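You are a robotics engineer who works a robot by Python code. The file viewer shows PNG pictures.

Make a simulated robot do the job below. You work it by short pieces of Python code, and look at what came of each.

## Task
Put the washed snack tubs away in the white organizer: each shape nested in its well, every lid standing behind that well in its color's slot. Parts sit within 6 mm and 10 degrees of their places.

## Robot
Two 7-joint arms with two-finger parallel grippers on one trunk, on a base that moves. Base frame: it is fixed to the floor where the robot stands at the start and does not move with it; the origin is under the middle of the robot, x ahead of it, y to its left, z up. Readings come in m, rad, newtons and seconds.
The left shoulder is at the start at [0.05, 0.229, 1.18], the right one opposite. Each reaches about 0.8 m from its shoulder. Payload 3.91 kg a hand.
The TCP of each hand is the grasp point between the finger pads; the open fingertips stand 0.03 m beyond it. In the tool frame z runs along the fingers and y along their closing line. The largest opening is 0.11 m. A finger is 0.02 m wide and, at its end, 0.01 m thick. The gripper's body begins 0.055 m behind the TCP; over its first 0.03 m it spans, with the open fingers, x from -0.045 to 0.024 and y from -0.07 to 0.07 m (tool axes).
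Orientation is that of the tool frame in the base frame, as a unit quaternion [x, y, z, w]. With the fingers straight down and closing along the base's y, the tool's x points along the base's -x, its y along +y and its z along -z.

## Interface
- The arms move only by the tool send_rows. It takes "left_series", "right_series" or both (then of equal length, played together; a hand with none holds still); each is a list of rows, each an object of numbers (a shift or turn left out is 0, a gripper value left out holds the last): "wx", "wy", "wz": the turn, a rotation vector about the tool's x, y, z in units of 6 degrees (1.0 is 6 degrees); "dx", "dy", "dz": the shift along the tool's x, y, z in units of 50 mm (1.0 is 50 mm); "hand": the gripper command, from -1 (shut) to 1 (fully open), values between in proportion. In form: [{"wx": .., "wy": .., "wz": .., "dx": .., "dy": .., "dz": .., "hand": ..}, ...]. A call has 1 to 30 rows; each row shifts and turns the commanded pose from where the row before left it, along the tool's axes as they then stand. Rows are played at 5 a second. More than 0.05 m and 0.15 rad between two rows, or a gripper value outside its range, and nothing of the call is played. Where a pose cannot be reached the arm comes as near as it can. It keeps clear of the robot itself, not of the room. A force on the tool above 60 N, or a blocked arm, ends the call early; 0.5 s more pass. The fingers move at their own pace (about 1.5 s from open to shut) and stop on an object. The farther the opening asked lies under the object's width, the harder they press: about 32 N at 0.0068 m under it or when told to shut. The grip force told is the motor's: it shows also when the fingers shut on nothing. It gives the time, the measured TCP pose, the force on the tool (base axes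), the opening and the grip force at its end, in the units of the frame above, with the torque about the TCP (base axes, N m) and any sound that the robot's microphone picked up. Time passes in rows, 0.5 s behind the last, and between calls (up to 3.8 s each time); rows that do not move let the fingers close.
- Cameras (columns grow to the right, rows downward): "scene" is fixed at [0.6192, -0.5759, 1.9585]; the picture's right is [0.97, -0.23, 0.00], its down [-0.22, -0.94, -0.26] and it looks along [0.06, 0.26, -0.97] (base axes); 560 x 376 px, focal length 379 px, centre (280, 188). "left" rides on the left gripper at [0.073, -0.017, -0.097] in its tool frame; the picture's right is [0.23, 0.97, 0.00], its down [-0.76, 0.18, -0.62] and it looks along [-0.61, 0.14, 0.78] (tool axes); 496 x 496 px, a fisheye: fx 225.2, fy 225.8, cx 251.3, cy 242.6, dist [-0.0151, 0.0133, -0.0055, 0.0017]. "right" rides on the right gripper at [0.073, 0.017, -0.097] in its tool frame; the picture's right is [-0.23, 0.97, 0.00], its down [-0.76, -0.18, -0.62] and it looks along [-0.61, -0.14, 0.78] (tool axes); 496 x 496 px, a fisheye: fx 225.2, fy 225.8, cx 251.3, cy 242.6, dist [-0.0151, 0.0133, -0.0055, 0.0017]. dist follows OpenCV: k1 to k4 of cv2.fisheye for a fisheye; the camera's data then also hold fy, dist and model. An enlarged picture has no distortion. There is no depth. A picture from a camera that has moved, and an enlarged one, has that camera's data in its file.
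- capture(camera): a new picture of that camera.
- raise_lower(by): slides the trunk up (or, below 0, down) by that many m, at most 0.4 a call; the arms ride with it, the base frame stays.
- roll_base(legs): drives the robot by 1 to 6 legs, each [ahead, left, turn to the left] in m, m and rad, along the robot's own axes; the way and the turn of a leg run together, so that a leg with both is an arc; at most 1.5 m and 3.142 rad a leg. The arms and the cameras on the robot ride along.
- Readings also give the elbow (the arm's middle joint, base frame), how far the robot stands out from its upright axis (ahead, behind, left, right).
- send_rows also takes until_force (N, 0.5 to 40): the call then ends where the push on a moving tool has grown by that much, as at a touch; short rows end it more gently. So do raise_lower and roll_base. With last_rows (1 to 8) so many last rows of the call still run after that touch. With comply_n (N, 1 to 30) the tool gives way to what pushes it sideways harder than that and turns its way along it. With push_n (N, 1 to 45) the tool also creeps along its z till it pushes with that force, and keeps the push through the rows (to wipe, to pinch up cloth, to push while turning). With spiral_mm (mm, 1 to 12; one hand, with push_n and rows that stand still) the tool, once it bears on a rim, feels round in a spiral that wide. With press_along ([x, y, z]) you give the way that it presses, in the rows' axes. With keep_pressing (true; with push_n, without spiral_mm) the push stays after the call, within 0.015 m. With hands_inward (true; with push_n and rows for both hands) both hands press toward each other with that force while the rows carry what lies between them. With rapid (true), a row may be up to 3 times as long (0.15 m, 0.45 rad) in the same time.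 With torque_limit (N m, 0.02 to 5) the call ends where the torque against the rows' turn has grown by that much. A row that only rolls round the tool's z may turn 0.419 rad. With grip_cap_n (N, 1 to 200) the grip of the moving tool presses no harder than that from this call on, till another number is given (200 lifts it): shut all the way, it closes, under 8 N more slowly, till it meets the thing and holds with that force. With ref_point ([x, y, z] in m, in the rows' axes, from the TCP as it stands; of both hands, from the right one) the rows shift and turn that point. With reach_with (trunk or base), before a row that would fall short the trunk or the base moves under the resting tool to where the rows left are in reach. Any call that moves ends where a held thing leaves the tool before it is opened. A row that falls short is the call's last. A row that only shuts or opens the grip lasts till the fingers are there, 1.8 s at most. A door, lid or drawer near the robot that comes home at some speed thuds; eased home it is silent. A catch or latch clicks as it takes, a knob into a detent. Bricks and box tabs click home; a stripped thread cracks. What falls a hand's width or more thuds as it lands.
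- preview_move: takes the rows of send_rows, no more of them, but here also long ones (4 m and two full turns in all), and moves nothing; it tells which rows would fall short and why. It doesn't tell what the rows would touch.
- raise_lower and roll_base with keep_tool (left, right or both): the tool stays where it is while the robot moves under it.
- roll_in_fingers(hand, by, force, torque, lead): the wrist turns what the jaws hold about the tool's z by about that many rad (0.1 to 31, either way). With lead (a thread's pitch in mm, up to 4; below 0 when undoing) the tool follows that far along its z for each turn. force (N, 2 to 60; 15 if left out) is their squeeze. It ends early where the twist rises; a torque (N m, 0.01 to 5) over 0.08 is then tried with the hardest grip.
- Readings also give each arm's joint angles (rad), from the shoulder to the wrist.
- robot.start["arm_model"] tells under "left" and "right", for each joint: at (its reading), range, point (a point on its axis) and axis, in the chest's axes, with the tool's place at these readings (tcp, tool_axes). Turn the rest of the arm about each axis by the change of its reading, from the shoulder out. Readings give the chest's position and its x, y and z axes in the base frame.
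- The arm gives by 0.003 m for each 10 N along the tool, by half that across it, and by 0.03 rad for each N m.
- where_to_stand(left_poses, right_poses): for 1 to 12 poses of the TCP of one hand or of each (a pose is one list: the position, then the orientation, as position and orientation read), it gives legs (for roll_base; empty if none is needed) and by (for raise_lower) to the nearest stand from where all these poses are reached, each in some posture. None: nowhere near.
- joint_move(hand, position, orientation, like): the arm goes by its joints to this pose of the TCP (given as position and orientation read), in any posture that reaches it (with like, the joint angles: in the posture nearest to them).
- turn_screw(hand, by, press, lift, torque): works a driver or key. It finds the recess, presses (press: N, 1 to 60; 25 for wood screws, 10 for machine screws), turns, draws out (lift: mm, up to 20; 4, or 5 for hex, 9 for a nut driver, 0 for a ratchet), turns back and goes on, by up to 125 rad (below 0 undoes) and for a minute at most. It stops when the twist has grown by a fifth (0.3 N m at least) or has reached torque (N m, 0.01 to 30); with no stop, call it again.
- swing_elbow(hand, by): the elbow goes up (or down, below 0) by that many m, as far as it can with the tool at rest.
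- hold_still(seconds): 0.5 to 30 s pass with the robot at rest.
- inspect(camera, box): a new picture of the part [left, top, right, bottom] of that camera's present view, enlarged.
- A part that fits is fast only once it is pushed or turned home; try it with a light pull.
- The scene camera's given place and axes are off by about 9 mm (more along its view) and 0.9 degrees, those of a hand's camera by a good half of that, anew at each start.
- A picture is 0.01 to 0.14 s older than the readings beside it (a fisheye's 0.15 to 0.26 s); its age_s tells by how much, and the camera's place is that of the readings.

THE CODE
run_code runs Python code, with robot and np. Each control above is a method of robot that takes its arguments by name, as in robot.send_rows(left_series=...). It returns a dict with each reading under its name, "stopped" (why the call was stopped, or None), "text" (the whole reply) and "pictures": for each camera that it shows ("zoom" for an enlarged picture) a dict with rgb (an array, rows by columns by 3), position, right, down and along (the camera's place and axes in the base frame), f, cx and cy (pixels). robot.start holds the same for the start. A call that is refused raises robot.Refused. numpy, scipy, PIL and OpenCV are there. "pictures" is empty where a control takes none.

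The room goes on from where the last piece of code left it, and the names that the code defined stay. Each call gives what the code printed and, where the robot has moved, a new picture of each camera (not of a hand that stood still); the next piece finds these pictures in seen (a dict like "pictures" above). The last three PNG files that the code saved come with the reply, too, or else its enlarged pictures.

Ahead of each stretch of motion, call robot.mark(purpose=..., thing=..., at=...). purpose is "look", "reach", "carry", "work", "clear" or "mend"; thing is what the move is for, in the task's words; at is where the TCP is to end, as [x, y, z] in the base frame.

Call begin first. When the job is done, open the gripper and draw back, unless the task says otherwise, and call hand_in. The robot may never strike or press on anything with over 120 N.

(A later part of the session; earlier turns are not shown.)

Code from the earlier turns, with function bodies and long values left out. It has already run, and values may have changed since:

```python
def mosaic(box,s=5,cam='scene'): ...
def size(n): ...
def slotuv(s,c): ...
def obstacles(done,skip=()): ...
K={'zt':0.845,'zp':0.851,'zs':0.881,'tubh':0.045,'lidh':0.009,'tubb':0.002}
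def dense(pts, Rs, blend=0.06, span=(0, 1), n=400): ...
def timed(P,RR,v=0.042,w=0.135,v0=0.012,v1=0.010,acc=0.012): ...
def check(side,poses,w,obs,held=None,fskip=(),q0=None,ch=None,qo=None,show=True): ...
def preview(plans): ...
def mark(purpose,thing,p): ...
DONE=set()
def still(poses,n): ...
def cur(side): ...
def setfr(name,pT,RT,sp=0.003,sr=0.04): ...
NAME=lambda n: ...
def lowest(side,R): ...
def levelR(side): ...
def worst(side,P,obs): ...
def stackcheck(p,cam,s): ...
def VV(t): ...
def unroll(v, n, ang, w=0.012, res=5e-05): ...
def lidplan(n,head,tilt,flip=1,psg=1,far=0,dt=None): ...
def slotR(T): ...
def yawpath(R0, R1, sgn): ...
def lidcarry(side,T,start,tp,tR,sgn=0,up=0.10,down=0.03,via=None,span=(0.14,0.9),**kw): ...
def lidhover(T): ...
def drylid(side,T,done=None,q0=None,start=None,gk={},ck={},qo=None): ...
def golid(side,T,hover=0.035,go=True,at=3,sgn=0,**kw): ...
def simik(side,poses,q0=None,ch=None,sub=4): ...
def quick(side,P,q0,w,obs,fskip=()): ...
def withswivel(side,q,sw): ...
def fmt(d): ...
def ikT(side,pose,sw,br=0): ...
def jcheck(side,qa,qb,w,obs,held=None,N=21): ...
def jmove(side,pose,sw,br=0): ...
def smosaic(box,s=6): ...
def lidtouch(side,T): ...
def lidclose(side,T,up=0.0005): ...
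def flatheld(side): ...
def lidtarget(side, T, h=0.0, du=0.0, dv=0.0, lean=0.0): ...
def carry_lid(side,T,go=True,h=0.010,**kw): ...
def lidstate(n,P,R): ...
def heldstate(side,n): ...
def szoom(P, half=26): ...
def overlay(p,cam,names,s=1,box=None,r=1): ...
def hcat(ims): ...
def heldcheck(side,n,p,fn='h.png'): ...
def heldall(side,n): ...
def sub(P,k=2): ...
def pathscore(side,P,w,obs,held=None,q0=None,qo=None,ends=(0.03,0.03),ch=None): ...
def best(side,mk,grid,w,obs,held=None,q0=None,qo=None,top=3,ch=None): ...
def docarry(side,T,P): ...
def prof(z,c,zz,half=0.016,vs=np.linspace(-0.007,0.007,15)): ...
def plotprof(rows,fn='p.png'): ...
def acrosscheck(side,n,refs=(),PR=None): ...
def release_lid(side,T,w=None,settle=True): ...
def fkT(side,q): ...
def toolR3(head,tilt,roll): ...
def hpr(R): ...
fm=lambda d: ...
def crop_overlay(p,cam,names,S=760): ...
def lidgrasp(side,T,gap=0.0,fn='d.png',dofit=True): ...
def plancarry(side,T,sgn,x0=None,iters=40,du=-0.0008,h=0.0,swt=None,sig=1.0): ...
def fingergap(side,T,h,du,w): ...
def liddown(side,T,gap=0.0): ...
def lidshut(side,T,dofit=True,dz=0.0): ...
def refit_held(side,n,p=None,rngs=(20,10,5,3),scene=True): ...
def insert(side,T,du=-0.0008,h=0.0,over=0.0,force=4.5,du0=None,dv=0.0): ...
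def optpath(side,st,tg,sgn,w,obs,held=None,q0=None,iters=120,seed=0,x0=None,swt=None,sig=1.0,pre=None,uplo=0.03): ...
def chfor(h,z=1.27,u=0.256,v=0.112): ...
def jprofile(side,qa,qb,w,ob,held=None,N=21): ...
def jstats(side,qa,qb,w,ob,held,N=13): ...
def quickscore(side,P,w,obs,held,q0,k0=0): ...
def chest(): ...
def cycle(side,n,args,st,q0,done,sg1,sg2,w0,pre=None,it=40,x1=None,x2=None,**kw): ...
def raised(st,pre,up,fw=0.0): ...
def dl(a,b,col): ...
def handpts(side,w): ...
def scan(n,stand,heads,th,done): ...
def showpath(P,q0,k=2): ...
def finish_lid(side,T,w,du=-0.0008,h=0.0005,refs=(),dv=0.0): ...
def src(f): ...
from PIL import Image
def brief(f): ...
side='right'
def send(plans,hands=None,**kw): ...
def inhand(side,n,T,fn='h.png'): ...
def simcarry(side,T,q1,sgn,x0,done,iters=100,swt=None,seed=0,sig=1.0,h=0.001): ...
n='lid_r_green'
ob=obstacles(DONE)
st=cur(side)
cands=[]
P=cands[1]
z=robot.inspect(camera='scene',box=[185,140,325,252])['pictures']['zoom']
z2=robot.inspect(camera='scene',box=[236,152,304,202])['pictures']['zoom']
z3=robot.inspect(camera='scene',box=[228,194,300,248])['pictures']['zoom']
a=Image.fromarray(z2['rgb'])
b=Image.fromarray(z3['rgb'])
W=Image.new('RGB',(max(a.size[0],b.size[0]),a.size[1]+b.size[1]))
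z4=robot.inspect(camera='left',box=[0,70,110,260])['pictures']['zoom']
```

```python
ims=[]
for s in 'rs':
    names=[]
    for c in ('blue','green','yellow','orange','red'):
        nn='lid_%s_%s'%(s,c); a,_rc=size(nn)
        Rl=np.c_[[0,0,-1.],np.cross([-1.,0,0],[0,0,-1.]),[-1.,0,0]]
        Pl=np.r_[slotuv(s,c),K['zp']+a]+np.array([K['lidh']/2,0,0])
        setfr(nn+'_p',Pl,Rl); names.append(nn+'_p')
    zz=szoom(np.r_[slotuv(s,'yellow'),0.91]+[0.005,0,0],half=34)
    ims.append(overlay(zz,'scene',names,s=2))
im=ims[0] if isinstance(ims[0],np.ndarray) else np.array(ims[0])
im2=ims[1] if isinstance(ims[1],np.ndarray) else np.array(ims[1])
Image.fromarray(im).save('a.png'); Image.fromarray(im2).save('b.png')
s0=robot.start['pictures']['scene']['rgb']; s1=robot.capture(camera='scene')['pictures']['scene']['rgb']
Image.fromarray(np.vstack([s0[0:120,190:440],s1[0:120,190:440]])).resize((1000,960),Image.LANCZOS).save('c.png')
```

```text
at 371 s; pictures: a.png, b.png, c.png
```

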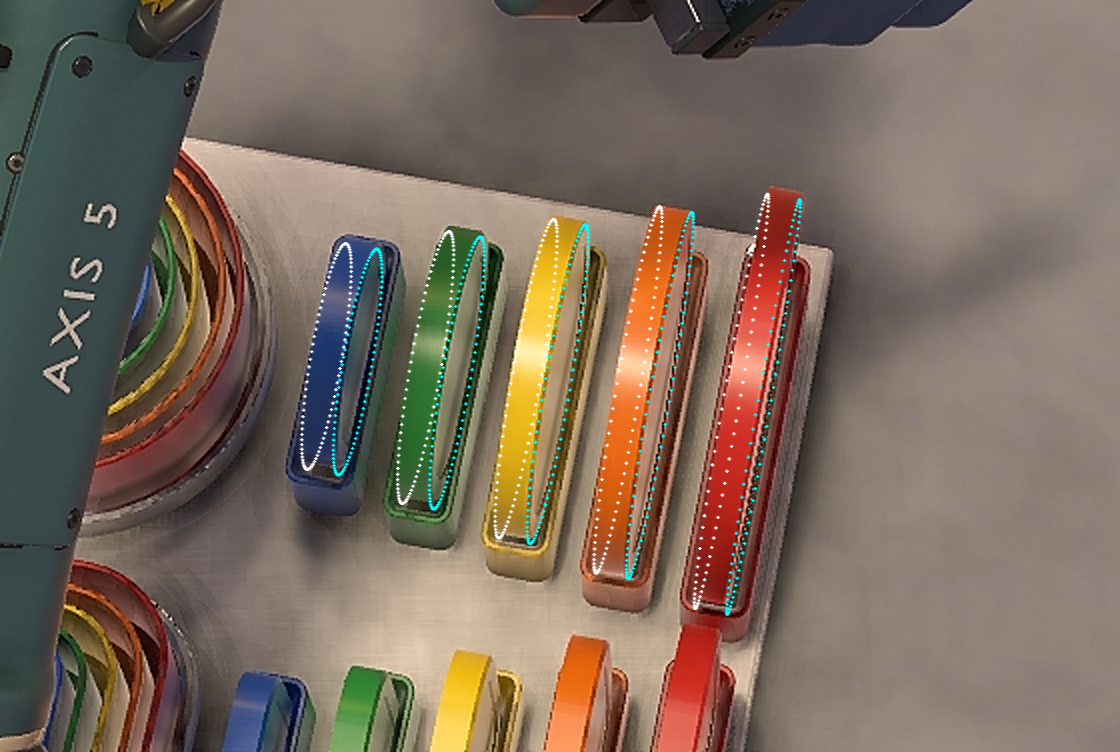

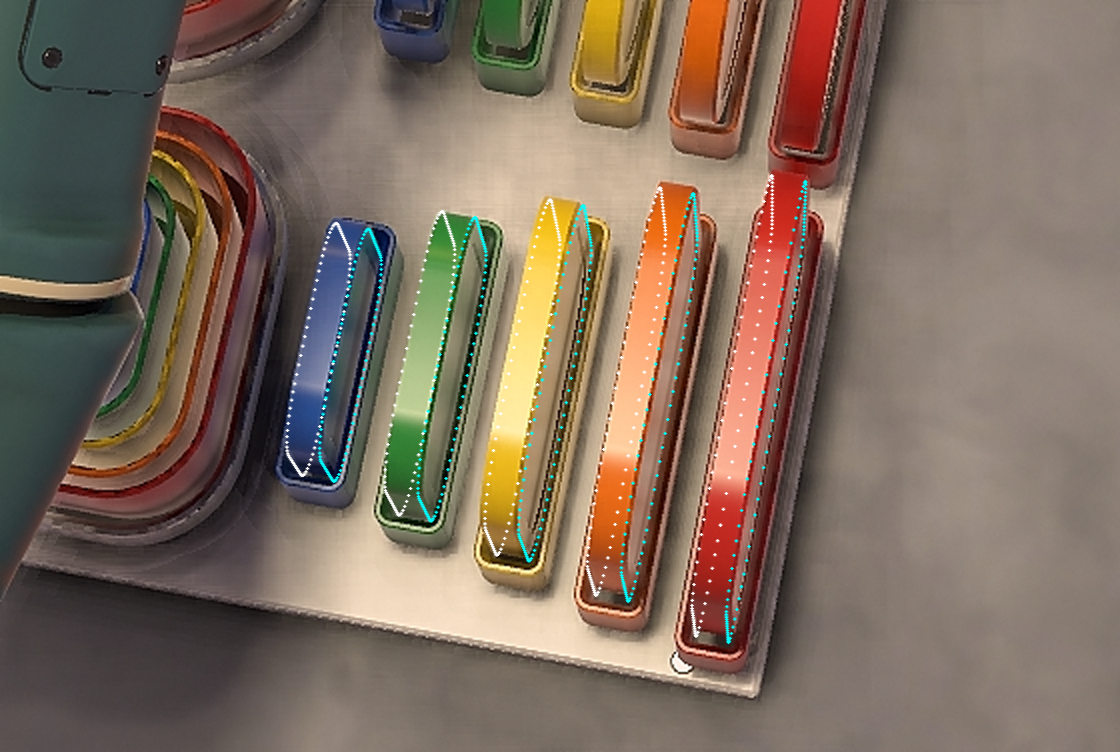

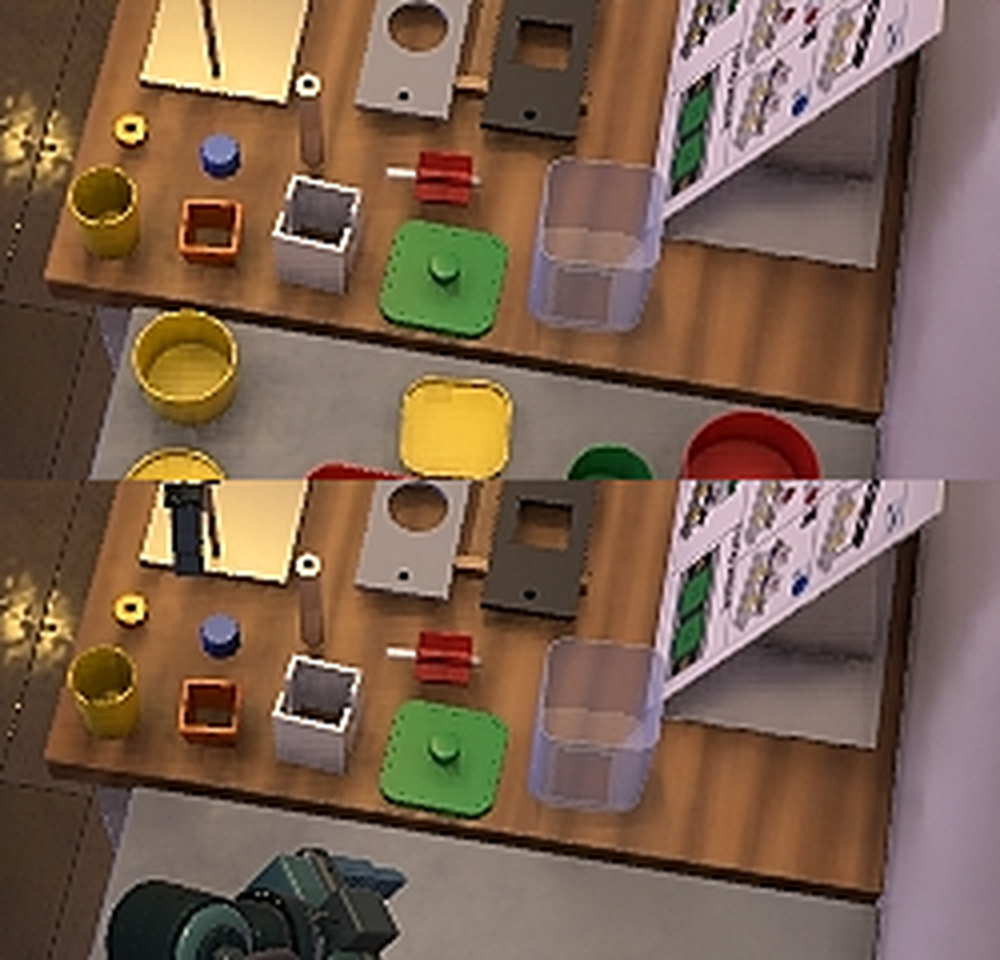

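Request:
hand_in()

```text
Handed in.
```

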